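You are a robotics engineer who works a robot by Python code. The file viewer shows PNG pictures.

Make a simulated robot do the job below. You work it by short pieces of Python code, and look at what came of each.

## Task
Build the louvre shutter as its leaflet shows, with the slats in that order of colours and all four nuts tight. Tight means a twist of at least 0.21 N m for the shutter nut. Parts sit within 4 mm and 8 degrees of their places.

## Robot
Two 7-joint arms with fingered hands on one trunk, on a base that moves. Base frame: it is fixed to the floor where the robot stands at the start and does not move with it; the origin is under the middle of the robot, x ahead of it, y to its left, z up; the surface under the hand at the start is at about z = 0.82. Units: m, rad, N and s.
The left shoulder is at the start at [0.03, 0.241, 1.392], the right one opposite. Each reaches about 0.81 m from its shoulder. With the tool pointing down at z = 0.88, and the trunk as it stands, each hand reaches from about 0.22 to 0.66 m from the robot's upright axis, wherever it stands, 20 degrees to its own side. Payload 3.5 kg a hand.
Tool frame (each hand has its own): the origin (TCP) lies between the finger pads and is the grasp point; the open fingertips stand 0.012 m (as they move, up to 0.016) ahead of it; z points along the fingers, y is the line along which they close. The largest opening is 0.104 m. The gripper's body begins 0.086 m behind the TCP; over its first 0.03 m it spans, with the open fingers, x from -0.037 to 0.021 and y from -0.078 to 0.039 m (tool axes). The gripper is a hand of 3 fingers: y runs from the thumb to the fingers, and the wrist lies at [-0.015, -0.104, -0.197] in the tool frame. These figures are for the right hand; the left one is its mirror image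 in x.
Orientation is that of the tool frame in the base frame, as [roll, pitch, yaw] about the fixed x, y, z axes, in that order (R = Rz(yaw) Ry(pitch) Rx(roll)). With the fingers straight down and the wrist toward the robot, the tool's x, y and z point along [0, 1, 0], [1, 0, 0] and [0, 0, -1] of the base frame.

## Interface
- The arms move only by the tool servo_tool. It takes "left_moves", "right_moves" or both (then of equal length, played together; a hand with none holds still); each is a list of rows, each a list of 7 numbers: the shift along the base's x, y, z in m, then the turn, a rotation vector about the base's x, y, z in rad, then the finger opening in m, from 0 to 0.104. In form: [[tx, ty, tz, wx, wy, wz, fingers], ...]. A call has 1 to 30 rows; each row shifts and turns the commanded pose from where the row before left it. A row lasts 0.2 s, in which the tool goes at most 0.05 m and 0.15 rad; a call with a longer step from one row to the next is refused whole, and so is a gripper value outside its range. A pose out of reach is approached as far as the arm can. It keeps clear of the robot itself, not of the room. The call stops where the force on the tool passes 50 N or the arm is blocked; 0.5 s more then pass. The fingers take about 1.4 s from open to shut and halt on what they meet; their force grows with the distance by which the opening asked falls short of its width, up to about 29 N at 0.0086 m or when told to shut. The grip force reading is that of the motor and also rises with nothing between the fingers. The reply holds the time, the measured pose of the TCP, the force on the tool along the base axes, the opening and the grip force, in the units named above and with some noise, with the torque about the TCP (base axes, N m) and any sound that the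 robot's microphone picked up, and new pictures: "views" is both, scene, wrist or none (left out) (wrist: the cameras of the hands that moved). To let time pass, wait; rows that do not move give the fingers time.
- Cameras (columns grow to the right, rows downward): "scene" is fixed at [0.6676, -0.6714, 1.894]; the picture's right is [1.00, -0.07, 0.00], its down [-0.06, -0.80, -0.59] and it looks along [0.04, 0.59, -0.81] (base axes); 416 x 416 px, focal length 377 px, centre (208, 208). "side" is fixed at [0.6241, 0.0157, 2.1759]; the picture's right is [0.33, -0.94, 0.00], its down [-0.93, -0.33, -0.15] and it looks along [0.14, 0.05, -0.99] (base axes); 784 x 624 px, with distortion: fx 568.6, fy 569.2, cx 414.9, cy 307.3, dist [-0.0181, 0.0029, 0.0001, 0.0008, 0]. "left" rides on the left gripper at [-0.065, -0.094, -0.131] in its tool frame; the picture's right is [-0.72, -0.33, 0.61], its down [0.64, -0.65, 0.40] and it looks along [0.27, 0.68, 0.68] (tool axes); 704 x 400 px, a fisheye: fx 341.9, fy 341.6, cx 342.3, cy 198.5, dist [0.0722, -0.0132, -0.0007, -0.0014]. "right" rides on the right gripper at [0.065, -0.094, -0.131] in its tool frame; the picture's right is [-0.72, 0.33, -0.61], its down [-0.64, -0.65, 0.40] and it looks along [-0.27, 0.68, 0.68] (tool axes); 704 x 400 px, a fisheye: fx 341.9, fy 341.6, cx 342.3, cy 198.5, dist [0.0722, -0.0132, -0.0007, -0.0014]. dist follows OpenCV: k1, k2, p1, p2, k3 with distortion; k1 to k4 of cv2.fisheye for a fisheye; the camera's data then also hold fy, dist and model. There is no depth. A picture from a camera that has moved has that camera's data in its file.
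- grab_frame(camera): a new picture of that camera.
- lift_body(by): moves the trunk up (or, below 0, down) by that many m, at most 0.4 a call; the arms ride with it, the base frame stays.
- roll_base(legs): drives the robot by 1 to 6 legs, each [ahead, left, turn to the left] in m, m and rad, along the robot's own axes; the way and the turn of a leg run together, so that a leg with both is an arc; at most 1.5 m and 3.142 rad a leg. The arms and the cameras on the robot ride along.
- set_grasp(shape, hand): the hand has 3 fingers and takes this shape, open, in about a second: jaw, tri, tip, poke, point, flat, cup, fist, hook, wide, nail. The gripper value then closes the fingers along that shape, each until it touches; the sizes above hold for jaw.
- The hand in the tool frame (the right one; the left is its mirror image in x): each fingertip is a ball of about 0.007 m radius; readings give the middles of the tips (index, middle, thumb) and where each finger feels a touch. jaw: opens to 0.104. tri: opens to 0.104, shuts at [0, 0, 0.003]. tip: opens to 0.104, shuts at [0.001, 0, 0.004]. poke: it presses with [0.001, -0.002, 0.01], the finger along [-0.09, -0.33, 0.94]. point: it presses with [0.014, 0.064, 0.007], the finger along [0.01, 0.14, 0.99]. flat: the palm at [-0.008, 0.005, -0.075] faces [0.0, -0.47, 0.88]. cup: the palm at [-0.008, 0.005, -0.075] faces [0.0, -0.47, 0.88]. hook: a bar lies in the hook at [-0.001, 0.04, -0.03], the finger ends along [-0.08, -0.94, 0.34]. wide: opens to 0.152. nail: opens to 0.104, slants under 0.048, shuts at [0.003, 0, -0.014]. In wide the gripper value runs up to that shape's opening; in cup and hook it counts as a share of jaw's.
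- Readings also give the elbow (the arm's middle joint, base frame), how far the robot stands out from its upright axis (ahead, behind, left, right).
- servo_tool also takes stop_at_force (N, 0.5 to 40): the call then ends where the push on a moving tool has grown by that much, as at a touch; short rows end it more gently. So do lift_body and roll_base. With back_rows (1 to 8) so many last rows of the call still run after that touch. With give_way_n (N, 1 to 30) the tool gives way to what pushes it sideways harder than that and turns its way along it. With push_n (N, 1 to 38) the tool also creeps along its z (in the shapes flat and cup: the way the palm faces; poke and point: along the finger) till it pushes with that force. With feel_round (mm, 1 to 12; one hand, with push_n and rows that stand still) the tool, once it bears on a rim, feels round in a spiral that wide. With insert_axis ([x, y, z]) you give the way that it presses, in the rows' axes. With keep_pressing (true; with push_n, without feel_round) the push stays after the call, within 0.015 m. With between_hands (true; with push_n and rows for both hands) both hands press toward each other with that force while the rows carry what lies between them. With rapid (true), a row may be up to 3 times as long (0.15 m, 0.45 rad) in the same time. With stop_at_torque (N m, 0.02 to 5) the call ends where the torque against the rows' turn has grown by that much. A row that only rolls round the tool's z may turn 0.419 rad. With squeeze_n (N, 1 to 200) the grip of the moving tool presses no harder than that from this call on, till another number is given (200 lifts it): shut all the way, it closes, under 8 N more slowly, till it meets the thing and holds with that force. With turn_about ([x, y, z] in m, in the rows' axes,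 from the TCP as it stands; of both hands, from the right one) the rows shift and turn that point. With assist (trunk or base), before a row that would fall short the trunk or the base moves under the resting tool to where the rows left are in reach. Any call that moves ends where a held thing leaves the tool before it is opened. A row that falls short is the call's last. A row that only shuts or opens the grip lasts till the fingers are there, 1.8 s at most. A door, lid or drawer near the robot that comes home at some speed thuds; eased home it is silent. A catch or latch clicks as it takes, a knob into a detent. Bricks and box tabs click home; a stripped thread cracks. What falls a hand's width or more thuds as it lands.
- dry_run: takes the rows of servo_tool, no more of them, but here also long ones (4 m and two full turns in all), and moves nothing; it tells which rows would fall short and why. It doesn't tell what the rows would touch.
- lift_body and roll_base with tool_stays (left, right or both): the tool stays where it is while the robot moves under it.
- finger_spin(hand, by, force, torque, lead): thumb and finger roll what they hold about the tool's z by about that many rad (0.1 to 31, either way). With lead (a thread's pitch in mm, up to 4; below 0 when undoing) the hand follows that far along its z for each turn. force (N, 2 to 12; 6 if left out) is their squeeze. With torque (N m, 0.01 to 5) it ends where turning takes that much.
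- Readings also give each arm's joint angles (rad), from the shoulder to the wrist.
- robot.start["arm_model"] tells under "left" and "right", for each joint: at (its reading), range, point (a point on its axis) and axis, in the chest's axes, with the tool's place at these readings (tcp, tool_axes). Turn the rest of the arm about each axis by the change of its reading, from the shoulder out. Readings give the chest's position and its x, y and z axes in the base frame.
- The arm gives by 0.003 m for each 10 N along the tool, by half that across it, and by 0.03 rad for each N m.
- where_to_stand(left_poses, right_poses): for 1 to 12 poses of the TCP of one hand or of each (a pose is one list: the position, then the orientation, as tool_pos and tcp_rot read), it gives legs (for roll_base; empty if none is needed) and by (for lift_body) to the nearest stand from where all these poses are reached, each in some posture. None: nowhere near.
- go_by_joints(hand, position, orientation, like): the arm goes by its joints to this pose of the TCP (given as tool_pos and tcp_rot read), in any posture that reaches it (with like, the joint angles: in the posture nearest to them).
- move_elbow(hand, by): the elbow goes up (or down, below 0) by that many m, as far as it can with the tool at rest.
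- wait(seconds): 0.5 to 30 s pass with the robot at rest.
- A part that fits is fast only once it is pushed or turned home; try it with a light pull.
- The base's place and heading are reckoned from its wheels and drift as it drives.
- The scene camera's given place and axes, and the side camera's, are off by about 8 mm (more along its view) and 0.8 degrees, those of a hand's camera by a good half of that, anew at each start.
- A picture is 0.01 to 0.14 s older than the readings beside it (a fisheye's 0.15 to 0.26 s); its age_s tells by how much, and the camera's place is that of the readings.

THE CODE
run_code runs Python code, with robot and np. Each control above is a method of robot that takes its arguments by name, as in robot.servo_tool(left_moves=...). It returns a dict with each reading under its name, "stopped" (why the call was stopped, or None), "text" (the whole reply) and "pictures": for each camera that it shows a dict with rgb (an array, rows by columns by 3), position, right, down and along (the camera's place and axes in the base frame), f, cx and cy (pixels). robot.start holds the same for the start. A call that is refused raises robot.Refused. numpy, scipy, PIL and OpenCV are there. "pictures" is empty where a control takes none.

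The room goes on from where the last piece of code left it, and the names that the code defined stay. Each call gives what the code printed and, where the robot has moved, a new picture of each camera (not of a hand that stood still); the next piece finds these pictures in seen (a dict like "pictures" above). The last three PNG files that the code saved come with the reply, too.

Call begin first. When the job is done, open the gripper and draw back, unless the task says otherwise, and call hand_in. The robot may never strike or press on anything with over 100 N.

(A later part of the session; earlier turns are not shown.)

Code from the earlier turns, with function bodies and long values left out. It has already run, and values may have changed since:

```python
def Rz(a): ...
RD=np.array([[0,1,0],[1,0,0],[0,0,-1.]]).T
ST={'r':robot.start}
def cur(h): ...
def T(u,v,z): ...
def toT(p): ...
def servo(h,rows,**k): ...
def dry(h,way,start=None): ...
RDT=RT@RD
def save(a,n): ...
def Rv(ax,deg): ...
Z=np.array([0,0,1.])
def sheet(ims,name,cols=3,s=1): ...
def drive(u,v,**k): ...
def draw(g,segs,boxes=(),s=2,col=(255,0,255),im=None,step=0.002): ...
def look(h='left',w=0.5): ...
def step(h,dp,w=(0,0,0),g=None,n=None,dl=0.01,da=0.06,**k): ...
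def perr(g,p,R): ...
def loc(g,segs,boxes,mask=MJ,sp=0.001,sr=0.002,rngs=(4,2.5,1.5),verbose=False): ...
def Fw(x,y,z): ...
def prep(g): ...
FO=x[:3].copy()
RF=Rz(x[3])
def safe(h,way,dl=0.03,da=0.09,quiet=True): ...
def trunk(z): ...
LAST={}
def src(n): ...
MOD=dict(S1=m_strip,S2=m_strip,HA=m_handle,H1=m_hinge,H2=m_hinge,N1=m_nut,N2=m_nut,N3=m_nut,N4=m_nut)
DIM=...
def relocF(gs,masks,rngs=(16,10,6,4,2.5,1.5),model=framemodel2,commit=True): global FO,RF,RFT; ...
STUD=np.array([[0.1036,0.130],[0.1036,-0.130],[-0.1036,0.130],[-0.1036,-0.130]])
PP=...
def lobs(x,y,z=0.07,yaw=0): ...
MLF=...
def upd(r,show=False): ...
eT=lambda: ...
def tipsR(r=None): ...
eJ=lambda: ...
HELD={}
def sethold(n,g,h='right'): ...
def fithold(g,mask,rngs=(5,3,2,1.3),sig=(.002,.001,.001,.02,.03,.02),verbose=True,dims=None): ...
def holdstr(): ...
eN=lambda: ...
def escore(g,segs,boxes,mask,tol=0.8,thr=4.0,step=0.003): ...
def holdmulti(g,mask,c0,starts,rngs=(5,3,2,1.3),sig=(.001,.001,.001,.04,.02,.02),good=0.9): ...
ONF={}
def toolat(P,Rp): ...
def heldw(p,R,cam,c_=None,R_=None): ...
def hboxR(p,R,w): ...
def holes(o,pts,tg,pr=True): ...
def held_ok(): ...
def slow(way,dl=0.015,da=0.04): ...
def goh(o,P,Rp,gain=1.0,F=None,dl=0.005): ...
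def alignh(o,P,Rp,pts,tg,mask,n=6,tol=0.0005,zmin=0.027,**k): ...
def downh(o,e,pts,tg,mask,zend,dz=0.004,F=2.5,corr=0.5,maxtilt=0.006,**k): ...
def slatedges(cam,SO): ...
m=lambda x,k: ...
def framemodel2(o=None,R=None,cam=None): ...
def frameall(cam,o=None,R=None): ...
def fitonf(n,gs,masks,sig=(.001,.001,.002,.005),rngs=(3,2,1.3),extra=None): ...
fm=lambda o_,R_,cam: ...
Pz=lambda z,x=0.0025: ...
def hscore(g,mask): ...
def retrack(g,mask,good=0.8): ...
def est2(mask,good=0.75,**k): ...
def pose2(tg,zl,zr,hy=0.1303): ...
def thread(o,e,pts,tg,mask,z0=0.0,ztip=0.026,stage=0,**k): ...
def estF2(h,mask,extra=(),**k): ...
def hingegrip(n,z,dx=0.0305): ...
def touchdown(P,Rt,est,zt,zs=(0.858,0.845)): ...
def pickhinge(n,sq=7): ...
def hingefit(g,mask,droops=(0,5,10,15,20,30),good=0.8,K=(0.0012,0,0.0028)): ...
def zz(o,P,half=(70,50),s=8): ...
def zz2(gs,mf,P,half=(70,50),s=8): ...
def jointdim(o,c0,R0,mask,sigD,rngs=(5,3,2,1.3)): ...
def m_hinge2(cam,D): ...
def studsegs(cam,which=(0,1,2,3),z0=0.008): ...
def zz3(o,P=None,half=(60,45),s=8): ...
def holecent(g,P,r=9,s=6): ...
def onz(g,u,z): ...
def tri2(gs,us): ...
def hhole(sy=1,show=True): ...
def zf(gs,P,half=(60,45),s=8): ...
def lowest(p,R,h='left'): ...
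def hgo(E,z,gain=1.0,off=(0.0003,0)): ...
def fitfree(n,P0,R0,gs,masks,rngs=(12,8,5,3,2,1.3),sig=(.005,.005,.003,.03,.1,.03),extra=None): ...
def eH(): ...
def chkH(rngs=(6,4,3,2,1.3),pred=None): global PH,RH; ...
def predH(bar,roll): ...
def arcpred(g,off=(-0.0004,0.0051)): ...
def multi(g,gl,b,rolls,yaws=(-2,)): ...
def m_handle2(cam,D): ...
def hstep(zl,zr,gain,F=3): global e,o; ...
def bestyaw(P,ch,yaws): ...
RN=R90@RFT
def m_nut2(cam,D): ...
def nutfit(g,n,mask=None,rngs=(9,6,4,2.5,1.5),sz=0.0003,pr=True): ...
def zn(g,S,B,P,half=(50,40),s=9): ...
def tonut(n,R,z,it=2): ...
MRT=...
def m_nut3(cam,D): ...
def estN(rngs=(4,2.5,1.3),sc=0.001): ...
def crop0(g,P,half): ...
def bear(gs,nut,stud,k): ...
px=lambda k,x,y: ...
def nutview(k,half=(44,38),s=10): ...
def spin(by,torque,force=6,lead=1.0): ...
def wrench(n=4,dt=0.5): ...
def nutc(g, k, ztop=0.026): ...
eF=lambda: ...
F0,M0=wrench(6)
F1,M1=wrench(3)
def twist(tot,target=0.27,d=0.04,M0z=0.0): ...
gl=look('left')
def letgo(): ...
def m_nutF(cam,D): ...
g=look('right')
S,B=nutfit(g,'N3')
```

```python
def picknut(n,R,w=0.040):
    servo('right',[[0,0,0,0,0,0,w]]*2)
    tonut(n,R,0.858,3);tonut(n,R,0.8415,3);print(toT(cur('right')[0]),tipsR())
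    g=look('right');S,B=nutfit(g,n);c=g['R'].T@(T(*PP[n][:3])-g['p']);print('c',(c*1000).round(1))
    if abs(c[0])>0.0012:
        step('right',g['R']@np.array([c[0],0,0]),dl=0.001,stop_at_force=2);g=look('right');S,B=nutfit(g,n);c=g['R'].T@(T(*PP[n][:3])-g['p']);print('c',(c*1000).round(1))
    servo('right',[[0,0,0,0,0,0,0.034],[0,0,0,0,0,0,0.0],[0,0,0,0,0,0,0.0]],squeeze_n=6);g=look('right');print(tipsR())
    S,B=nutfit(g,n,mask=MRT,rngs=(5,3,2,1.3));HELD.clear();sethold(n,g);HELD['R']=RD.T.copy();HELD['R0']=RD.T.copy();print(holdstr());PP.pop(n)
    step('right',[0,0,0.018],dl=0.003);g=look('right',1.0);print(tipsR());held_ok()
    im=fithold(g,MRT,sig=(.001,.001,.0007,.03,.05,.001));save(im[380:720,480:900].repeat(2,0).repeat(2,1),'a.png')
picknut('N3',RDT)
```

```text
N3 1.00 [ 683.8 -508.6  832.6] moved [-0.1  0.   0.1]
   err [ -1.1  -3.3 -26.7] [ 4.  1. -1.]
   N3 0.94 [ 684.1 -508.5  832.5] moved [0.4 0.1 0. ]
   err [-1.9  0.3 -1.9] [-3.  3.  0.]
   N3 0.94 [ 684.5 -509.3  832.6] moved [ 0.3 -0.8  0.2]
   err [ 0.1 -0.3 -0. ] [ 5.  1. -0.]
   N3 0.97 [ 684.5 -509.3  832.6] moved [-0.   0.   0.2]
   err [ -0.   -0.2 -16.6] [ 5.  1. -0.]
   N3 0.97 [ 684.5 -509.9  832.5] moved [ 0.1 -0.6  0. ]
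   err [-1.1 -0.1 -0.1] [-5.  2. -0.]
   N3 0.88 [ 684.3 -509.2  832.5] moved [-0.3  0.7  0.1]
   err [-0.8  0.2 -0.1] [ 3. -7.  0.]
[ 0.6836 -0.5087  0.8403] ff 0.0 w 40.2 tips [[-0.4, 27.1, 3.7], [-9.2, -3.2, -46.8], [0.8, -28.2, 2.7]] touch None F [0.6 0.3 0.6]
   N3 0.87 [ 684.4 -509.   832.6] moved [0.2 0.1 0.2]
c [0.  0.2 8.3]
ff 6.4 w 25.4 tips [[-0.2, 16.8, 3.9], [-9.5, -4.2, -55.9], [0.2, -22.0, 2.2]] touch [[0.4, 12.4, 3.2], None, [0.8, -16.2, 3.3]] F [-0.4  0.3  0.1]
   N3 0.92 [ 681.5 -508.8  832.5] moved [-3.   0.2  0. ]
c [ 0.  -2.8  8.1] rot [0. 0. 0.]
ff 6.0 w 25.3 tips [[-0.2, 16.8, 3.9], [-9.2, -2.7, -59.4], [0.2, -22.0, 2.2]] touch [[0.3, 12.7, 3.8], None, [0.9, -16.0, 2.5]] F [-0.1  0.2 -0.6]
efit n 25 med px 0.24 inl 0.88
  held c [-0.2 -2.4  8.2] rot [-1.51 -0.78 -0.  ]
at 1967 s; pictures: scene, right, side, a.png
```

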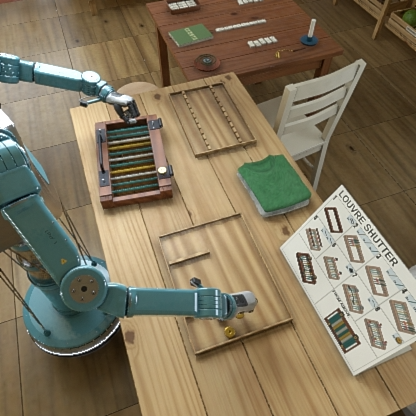

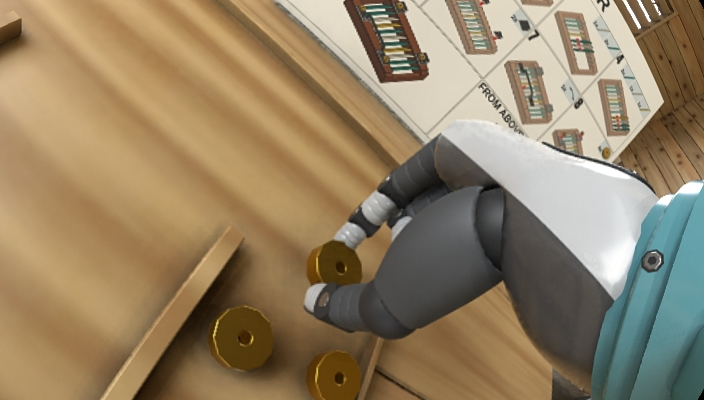

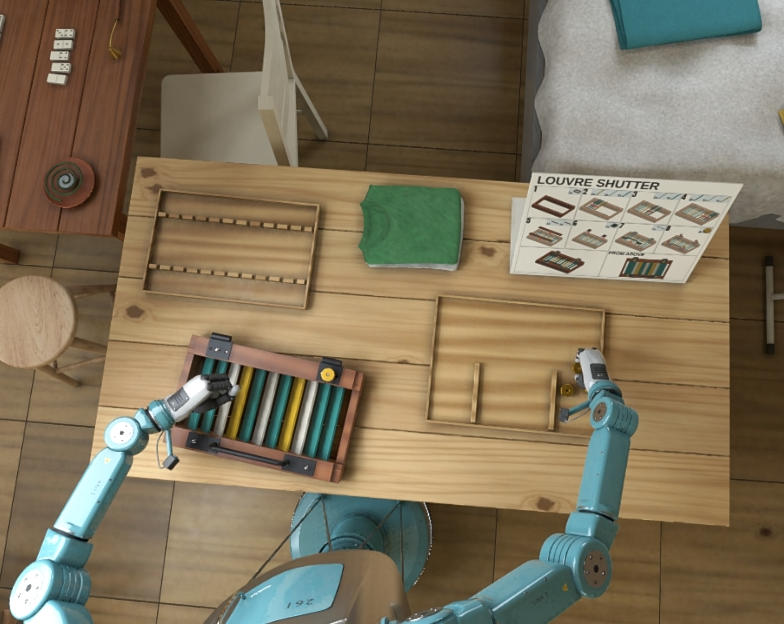

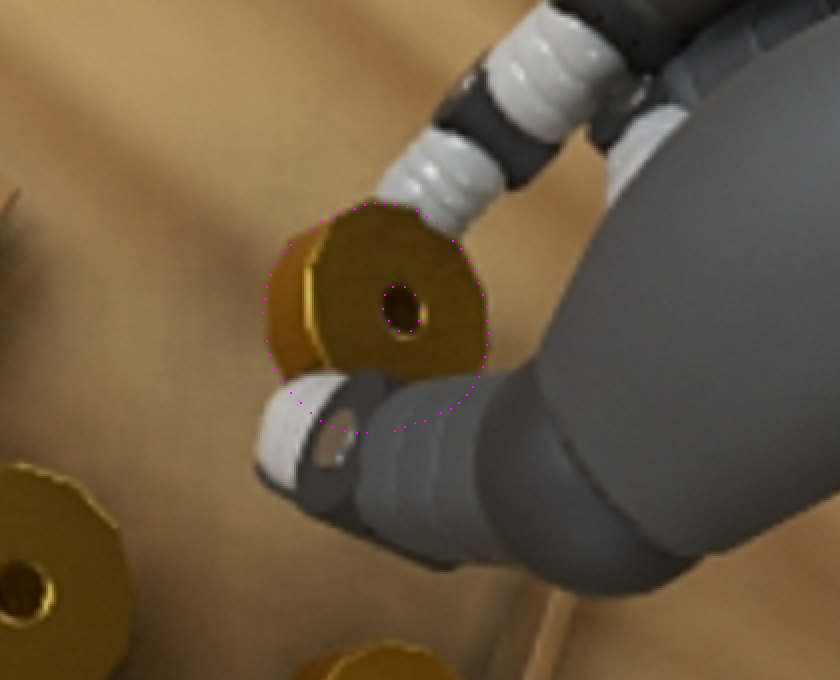

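```python
R20=RF@Rv(Z,20)@RD
slow([(T(0.68,-0.50,0.90),RDT),(T(0.62,-0.20,0.935),R20)],dl=0.015)
trunk(1.345);drive(0.06,0.12);held_ok();print(tipsR(),toT(cur('right')[0]),RF.T@(cur('left')[0]-FO))
print(dry('left',[lobs(-0.09,0.08,0.105)])[:200]);print(dry('right',[(Fw(*STUD[3],0.085),R20),(Fw(*STUD[3],0.024),R20),(Fw(*STUD[3],0.024),RF@Rv(Z,-15)@RD),(Fw(*STUD[3],0.024),RF@Rv(Z,35)@RD)])[:200])
safe('left',[lobs(-0.09,0.08,0.105)],dl=0.02)
slow([(Fw(STUD[3][0],-0.2,0.085),R20),(Fw(*STUD[3],0.075),R20)],dl=0.012)
g=look('right');gl=look('left');ims=relocF([g,gl],[MRT,MLF],model=fm);sheet(ims,'a.png',1)
```

```text
chest [0.1277, 0.0573, 1.3455]
base [ 0.0599  0.1171 20.8672]
ff 6.8 w 24.7 tips [[0.7, 17.8, 3.4], [-9.2, -2.7, -59.4], [0.4, -19.3, 2.3]] touch [[0.2, 13.3, 4.5], None, [1.1, -14.9, 3.2]] F [ 0.8 -1.  -1.3] [ 0.5591 -0.1017  0.9575] [-0.0348  0.1323  0.1174]
every row is in reach
left fingertips at the last pose, as now bent (base frame): [[0.347, 0.433, 1.018], [0.353, 0.446, 1.012], [0.374, 0.396, 1.004]]
every row is in reach
right fingertips at the last pose, as now bent (base frame): [[0.399, 0.209, 0.889], [0.39, 0.188, 0.952], [0.371, 0.183, 0.891]]
efit n 2585 med px 0.43 inl 0.64
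[ 0.64 -0.64 -1.95] -0.2 [[-0.7 -1.1 -0.2  1.1 30.2  1.9]
 [ 0.7  1.1  1.2  1.8  6.8 -0.5]]
at 1983 s; pictures: scene, right, left, side, a.png
```

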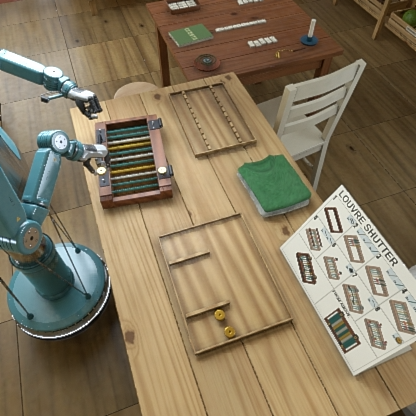

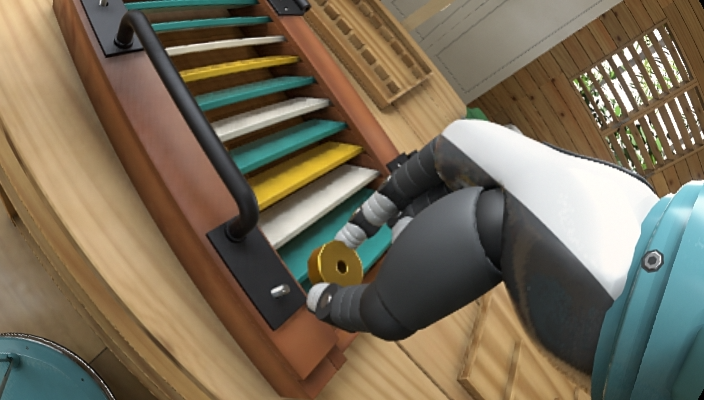

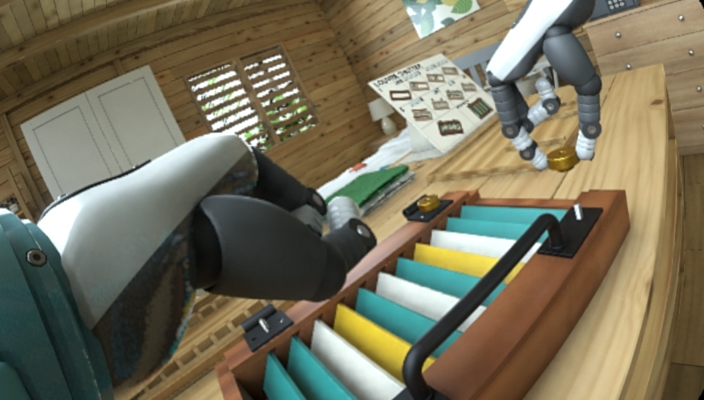

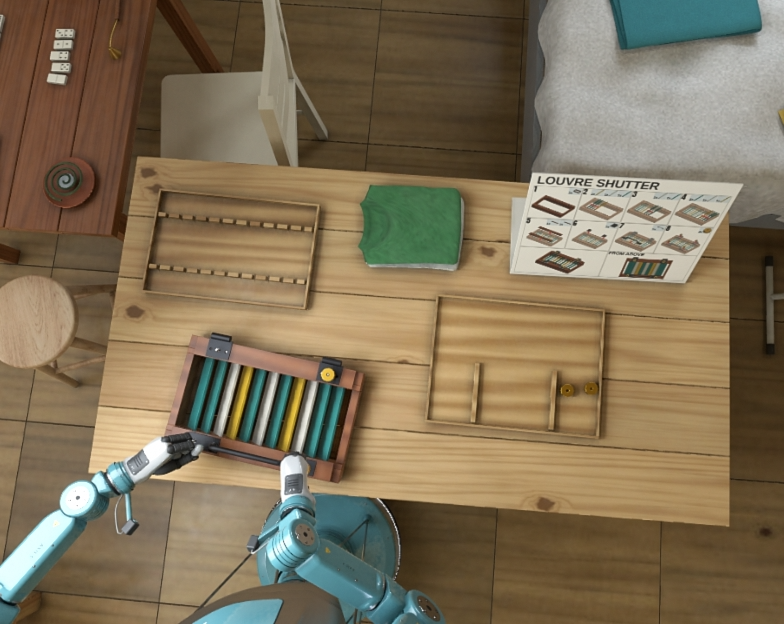

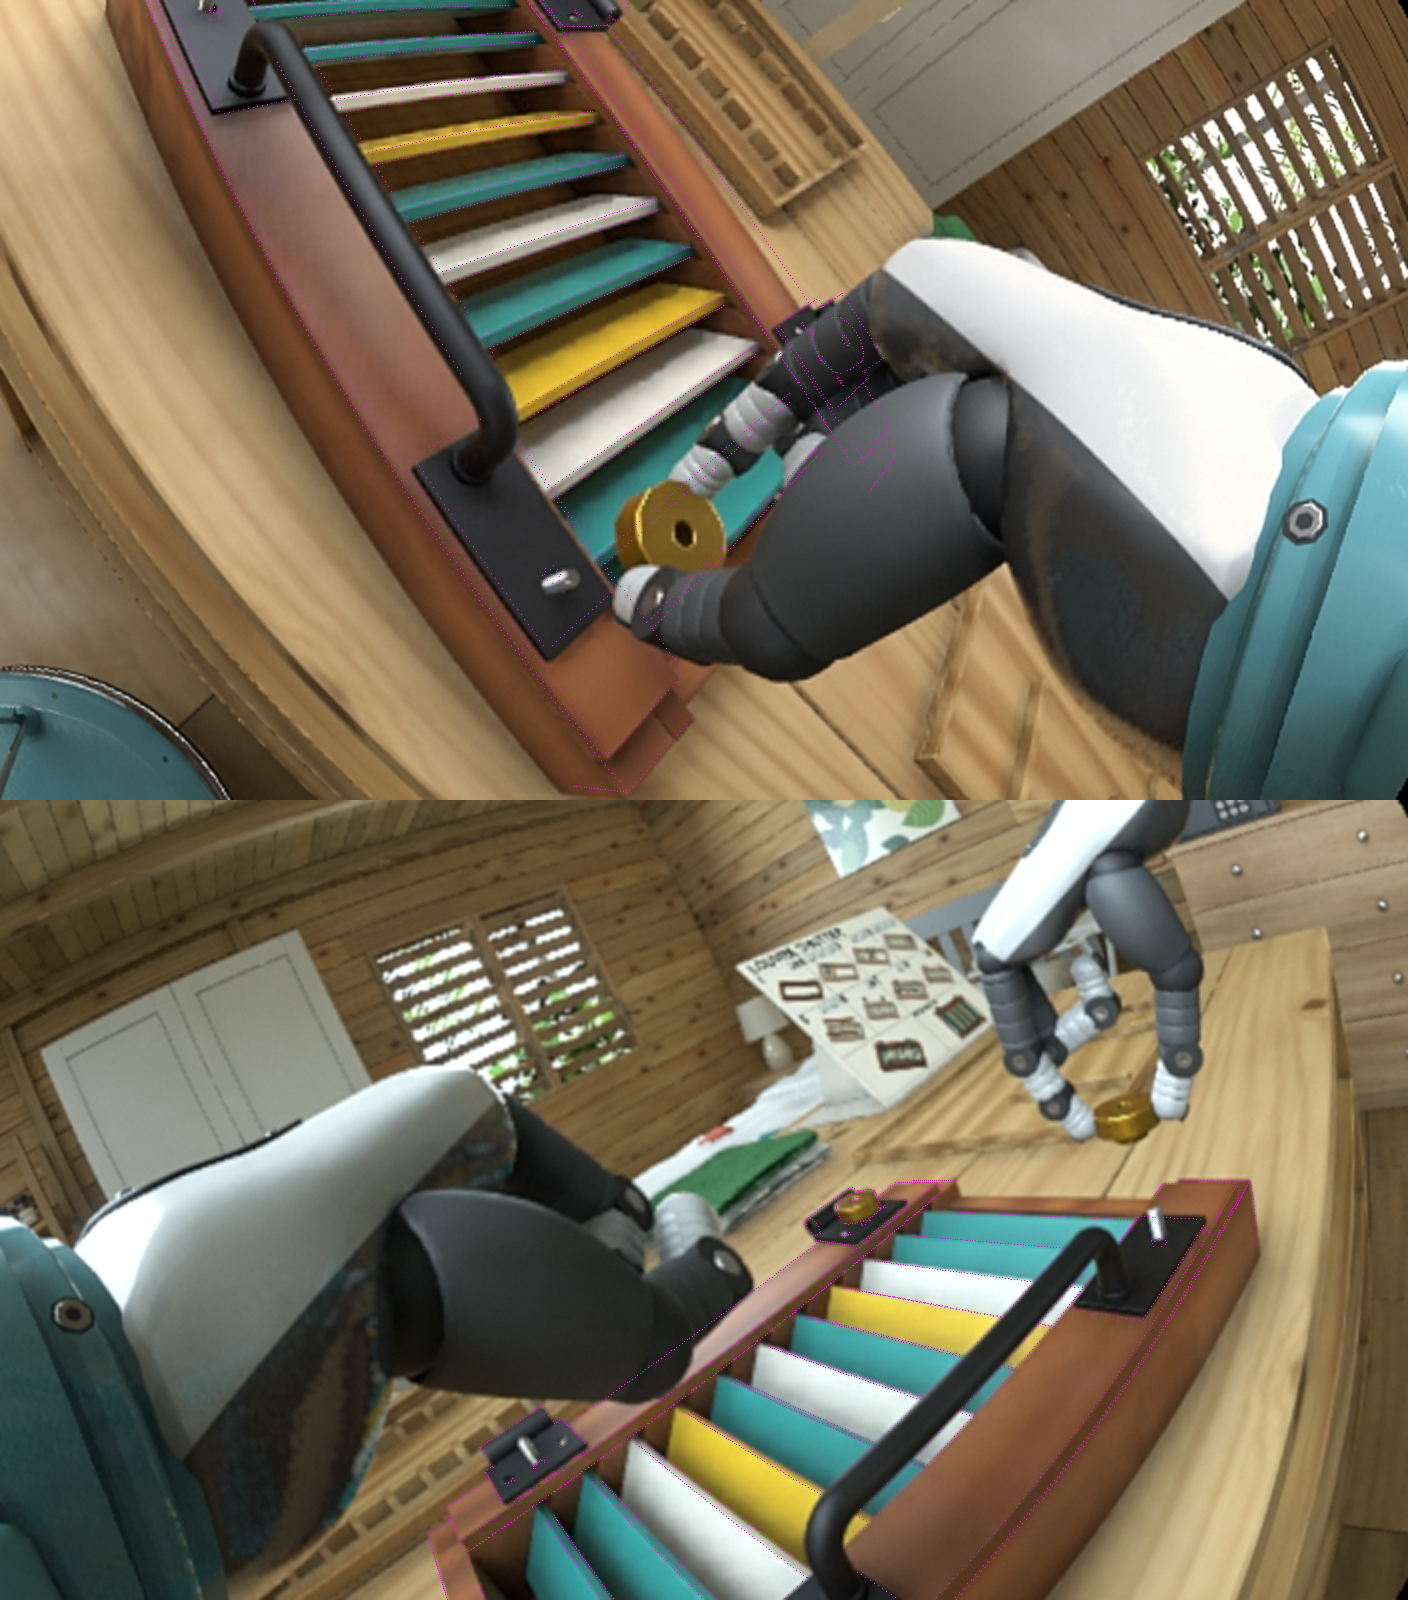

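```python
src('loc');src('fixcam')
g=look('right');S,B=frameall(g['position'])
for sp,sr,rn in [(0.001,0.003,(5,3,1.5)),(0.003,0.01,(12,8,5,3,1.5))]:
    g2=loc(g,S,B,mask=MRT,sp=sp,sr=sr,rngs=rn);print((g2['dx']*1000).round(1),escore(dict(g2,f32b=prep(g2)),S,B,MRT),(RF.T@(g2['p']-FO)*1000).round(1))
save(draw(g2,S,B),'b.png');print((RF.T@(g['p']-FO)*1000).round(1))
```

```text
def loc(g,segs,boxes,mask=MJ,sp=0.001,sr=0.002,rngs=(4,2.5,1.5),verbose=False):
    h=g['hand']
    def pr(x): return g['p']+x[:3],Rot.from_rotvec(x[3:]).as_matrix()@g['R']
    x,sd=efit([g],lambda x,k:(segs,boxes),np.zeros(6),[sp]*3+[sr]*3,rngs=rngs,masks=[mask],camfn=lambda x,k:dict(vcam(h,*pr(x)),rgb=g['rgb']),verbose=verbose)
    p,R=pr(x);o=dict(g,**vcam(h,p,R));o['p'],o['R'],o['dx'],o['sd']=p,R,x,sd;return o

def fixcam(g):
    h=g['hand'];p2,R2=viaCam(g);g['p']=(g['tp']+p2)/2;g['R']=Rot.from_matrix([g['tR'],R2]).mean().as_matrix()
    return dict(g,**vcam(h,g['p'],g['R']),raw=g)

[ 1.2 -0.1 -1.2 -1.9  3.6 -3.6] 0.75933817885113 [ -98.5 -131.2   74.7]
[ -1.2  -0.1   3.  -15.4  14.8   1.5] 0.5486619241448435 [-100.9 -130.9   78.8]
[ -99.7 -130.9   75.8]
at 1984 s; pictures: scene, side, b.png
```

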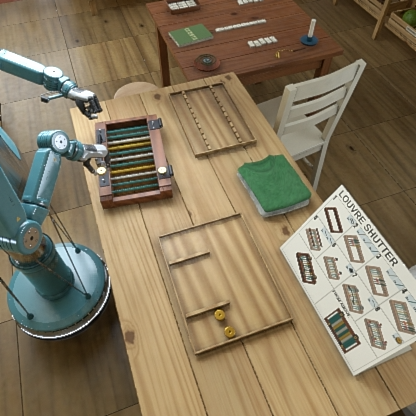

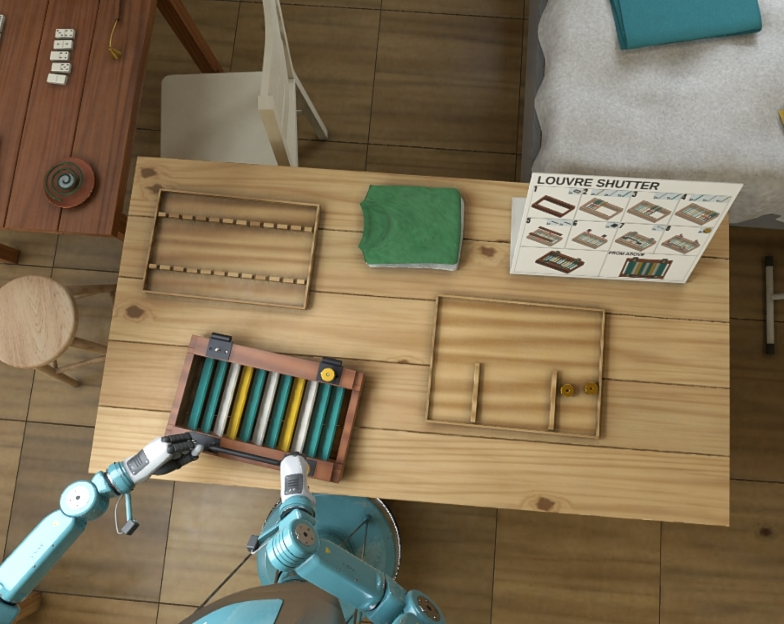

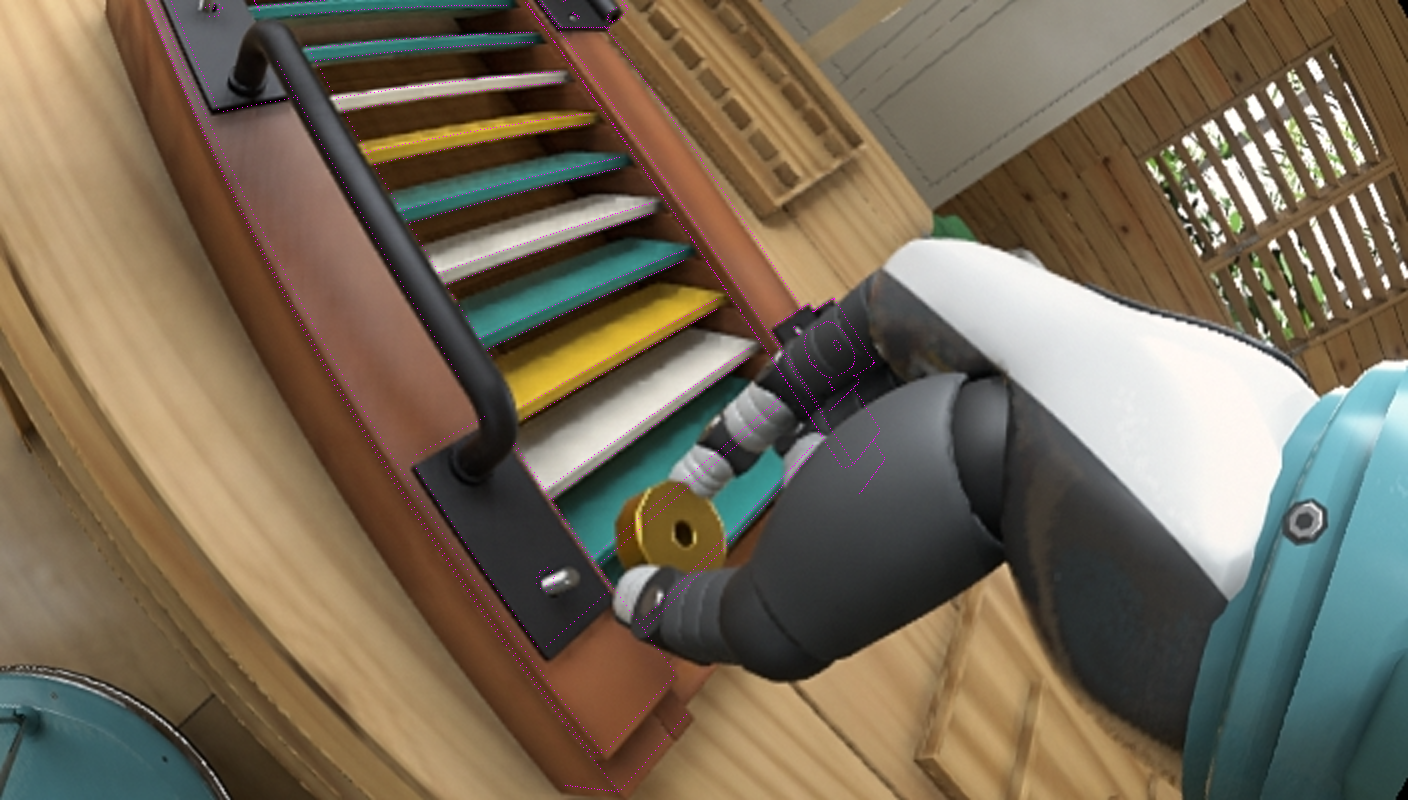

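```python
gl=look('left');ims=relocF([g,gl],[MRT,MLF],model=fm,rngs=(4,3,2,1.5))
eT=lambda:estF2('right',MRT)
def hover(k,R,z):
    g=eT();fithold(g,MRT,sig=(.001,.001,.0005,.03,.05,.001),verbose=False)
    c=HELD['c'];P=Fw(*STUD[k],z)-R@np.array([c[0],c[1],0]);dp,w=perr(g,P,R);return step('right',dp,w,dl=0.004,stop_at_force=2)
hover(3,R20,0.050);hover(3,R20,0.046);gs=nutview(3)
```

```text
efit n 2683 med px 0.33 inl 0.75
[-1.03 -0.35  0.11] 0.091 [[ 0.4 -0.6 -1.1 -2.   3.5 -2.1]
 [-0.4  0.6  1.   1.6  6.3  1.4]]
  held c [-0.5 -2.4  8.3] rot [1.33 1.89 0.02]
  held c [-0.6 -2.6  8.4] rot [2.85 1.67 0.04]
tcp [ 2.4  1.  44.7] kin [ 1.4  1.8 45.8] tilt [-0.  0.] ff 5.6 w 24.7 tips [[-0.1, 17.7, 4.2], [-9.2, -2.7, -59.4], [-0.9, -20.7, 1.9]] touch [[-1.3, 13.0, 3.7], None, [0.4, -14.9, 2.1]] F [ 0.1  0.2 -0.3]
at 1989 s; pictures: scene, right, side, a.png
```

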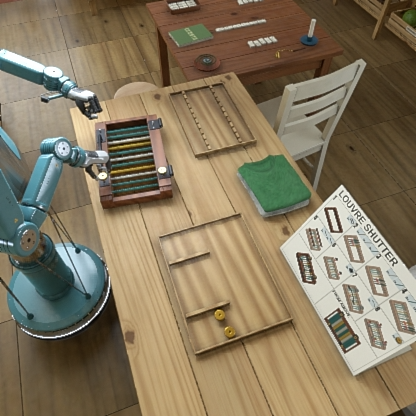

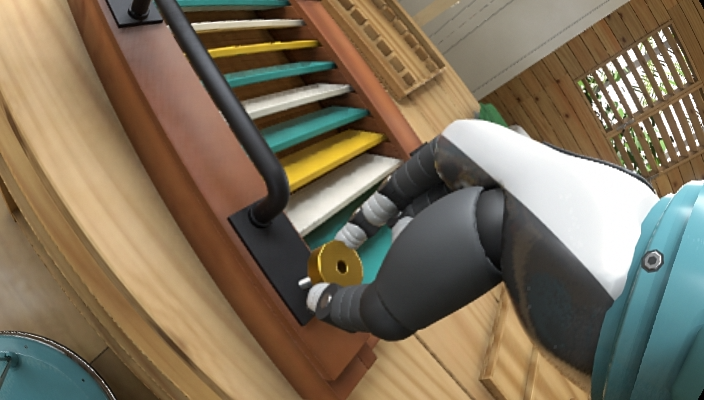

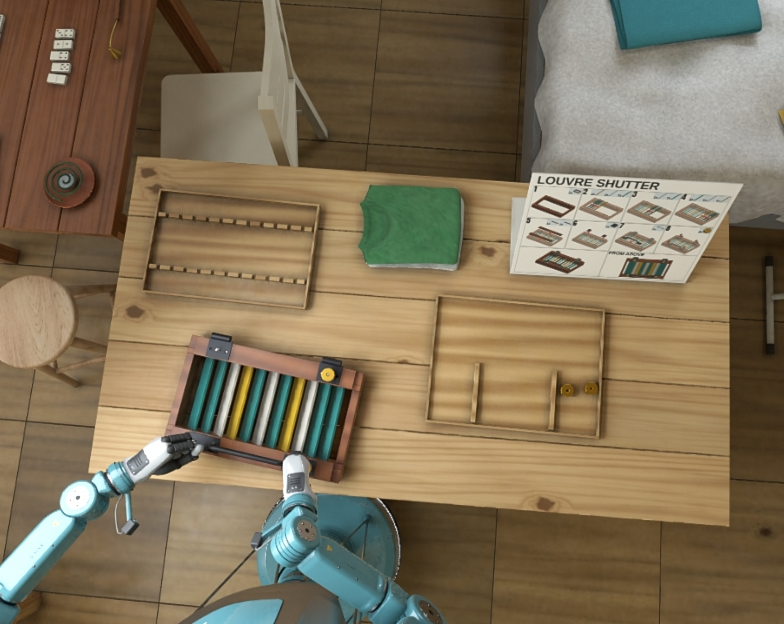

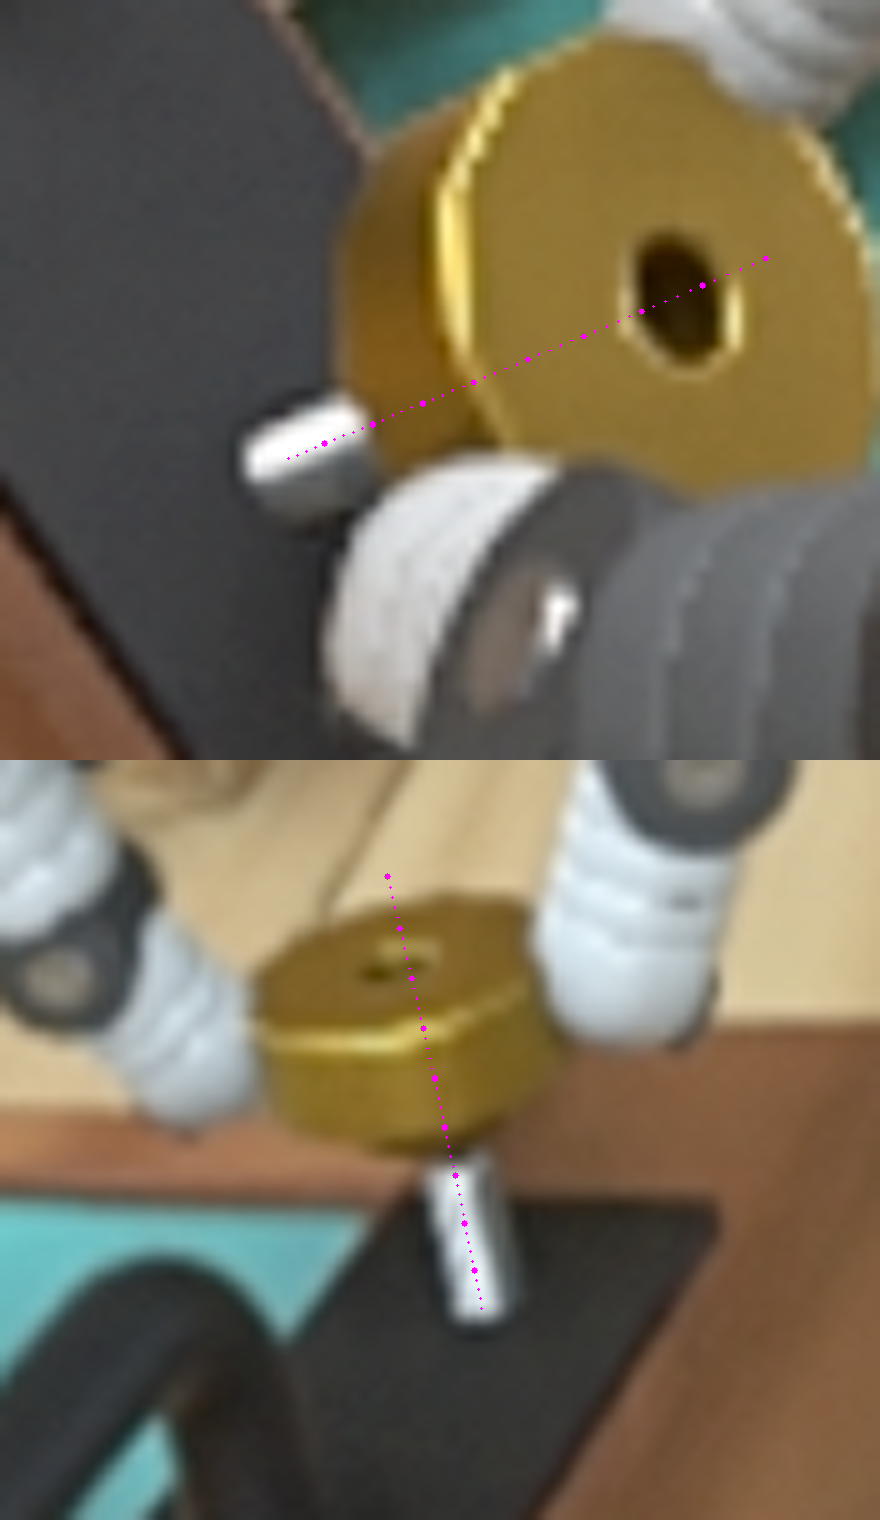

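```python
gs,px=LAST['nv'];d=bear(gs,[px(0,678,299),px(1,400,965)],[px(0,315,461),px(1,471,1230)],3);print(d*1000)
step('right',RF@np.r_[-d,-0.003],dl=0.0015,stop_at_force=2);gs=nutview(3)
```

```text
bearing -15.7 D 115 lateral 0.57 stud vs model -0.71
   bearing -61.9 D 299 lateral 1.16 stud vs model -0.42
[1.173  0.2595]
tcp [ 0.9  1.5 41.7] kin [ 0.6  3.2 42.7] tilt [-0.  0.] ff 6.3 w 23.8 tips [[-0.1, 17.7, 4.2], [-9.2, -2.7, -59.4], [0.3, -21.2, 2.4]] touch [[-1.3, 12.8, 3.9], None, [1.4, -15.0, 2.8]] F [-0.6 -0.2 -0.4]
at 1991 s; pictures: scene, side, a.png
```

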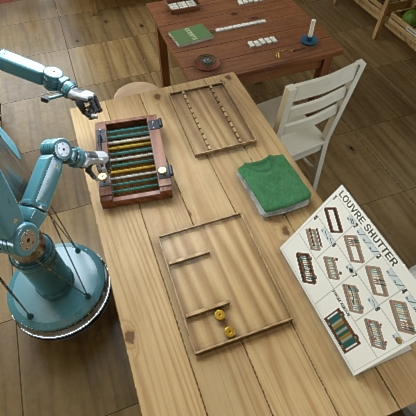

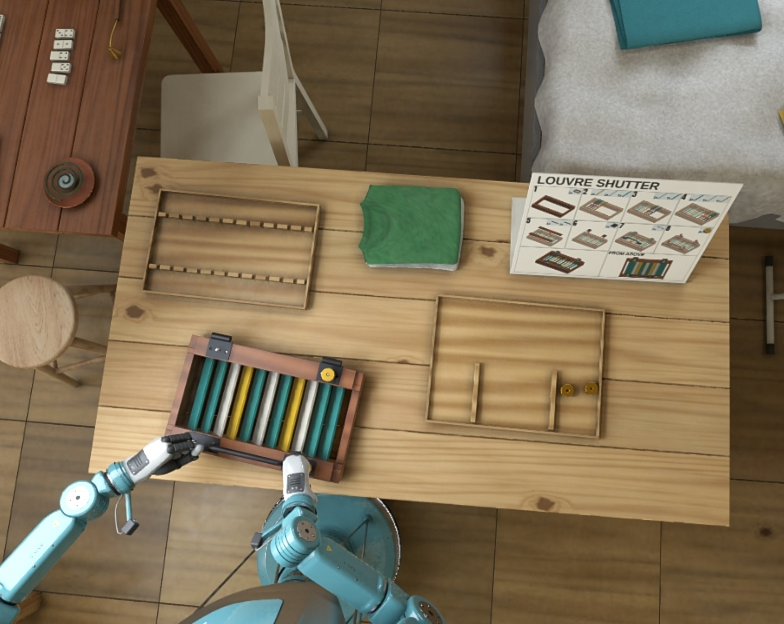

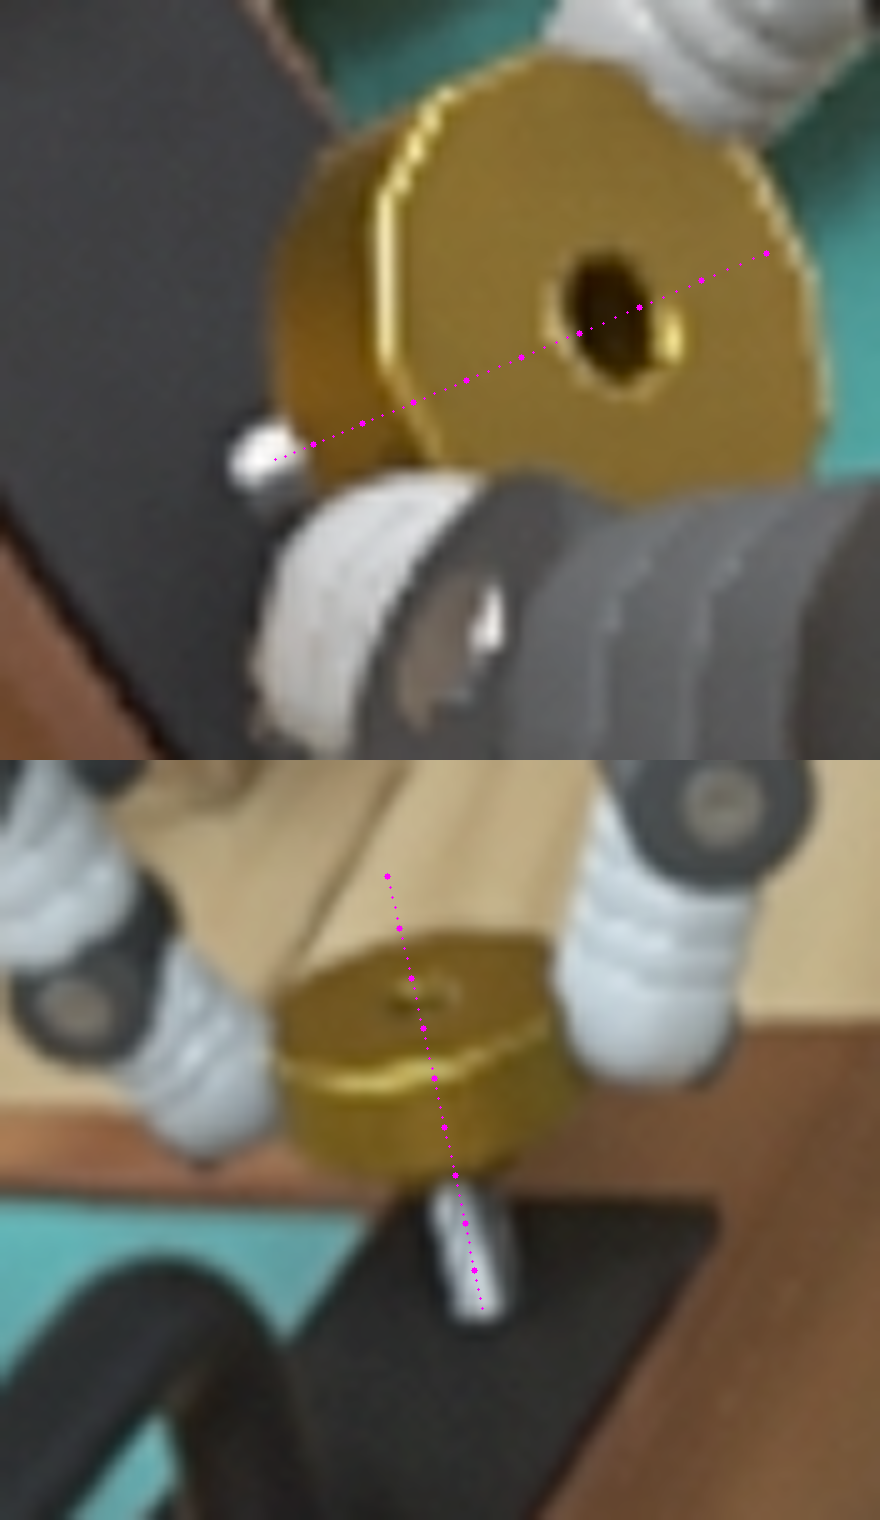

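```python
def descend(k,txy,zend=0.027):
    for i in range(9):
        g=eT();t=RF.T@(g['p']-FO);F=RF.T@np.array(ST['r']['right_mean force']);e_=t[:2]-STUD[k]-txy
        print('  z %.1f'%(t[2]*1000),'err',(e_*1000).round(1),'F',F.round(1),None if not ST['r']['right_touch'] else [None if a is None else (np.array(a)*1000).round(1).tolist() for a in ST['r']['right_touch']])
        if t[2]<zend+0.0005 or (i and r['stopped']) or np.linalg.norm(F-[0,0,-0.7])>2: break
        dz=0.001 if np.linalg.norm(e_)>0.0008 and t[2]>0.038 else min(0.003,t[2]-zend)
        r=step('right',RF@np.r_[-e_*0.6,-dz],dl=0.001,stop_at_force=2)
txy=np.array([0.0009+0.0004,0.0015-0.0008]);descend(3,txy);gs=nutview(3)
```

```text
z 41.7 err [-0.3  0.7] F [ 0.3 -0.2 -0.6] [[-1.4, 13.3, 4.1], None, [1.3, -15.1, 3.0]]
  z 39.7 err [-1.1 -0.3] F [-0.2  0.  -0.5] [[-0.9, 12.8, 4.3], None, [0.8, -15.4, 2.4]]
  z 39.5 err [ 0.3 -0.4] F [ 0.1 -0.  -0.3] [[-0.6, 12.3, 3.8], None, [0.9, -15.2, 2.5]]
STOPPED: stopped in row 4 (right hand): the force on the tool changed by as much as was asked; the commanded pose now lies on the row's line, as far along as the tool got
  z 38.8 err [ 0.  -0.3] F [-0.7  0.1 -0.5] [[-0.9, 13.8, 4.3], None, [0.6, -15.2, 1.6]]
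tcp [ 1.4  0.4 38.7] kin [ 0.9  0.3 40.5] tilt [ 0. -0.] ff 6.0 w 25.0 tips [[-0.1, 17.7, 4.2], [-9.2, -2.7, -59.4], [-0.7, -21.2, 2.1]] touch [[-1.9, 12.6, 3.7], None, [-0.1, -15.2, 1.4]] F [ 0.   0.2 -0.5]
at 1997 s; pictures: scene, right, side, a.png
```

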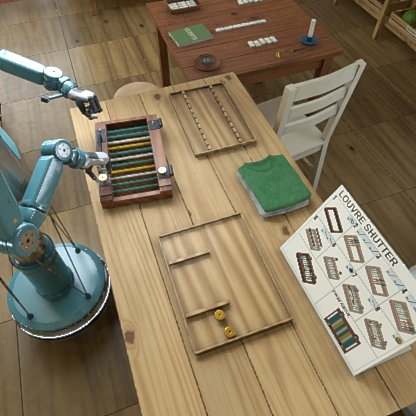

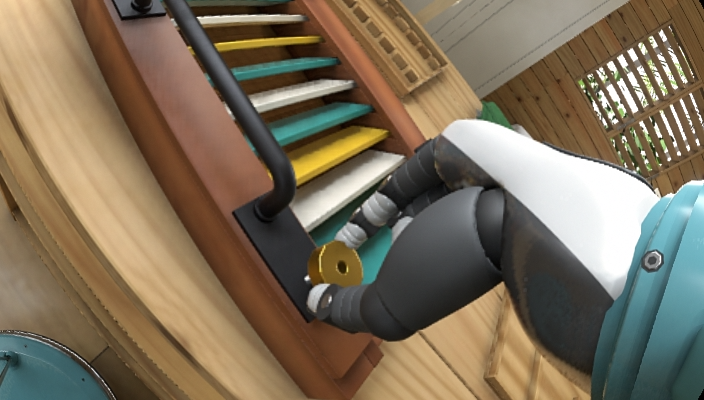

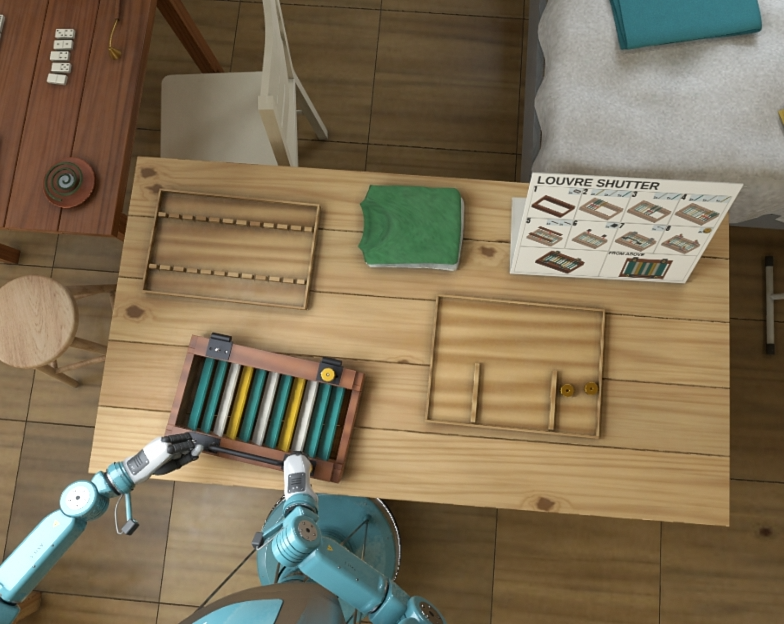

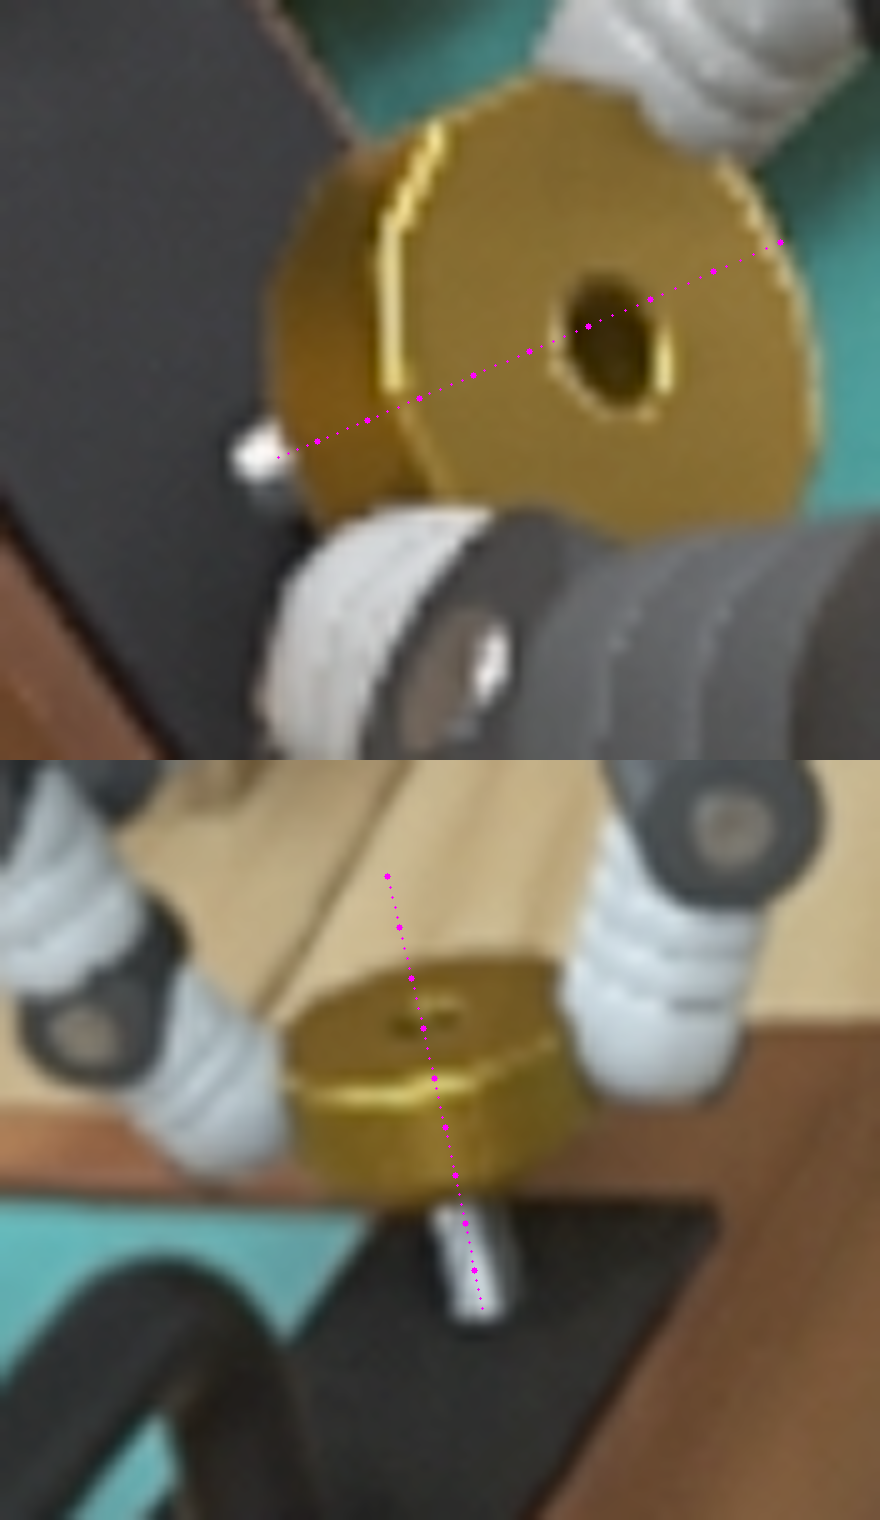

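```python
g=eT();fithold(g,MRT,sig=(.001,.001,.0005,.05,.05,.001),verbose=False)
step('right',RF@np.array([0.0008,0.0002,0.001]),dl=0.001)
txy=np.array([0.0021,0.0007]);descend(3,txy);gs=nutview(3)
```

```text
held c [-0.6 -2.8  8.4] rot [4.08 1.15 0.07]
  z 38.7 err [ 0.4 -0.8] F [-1.7  0.1  0.5] [[-1.0, 12.3, 4.0], None, [-0.2, -16.5, 2.8]]
tcp [ 2.5  0.  38.9] kin [ 1.2  0.4 41.8] tilt [ 0. -0.] ff 6.4 w 25.1 tips [[0.9, 17.6, 3.9], [-9.2, -2.7, -59.4], [-0.3, -20.1, 2.8]] touch [[-0.7, 12.2, 4.0], None, [0.2, -16.1, 2.8]] F [-1.6  0.5  0.5]
at 2000 s; pictures: scene, side, a.png
```

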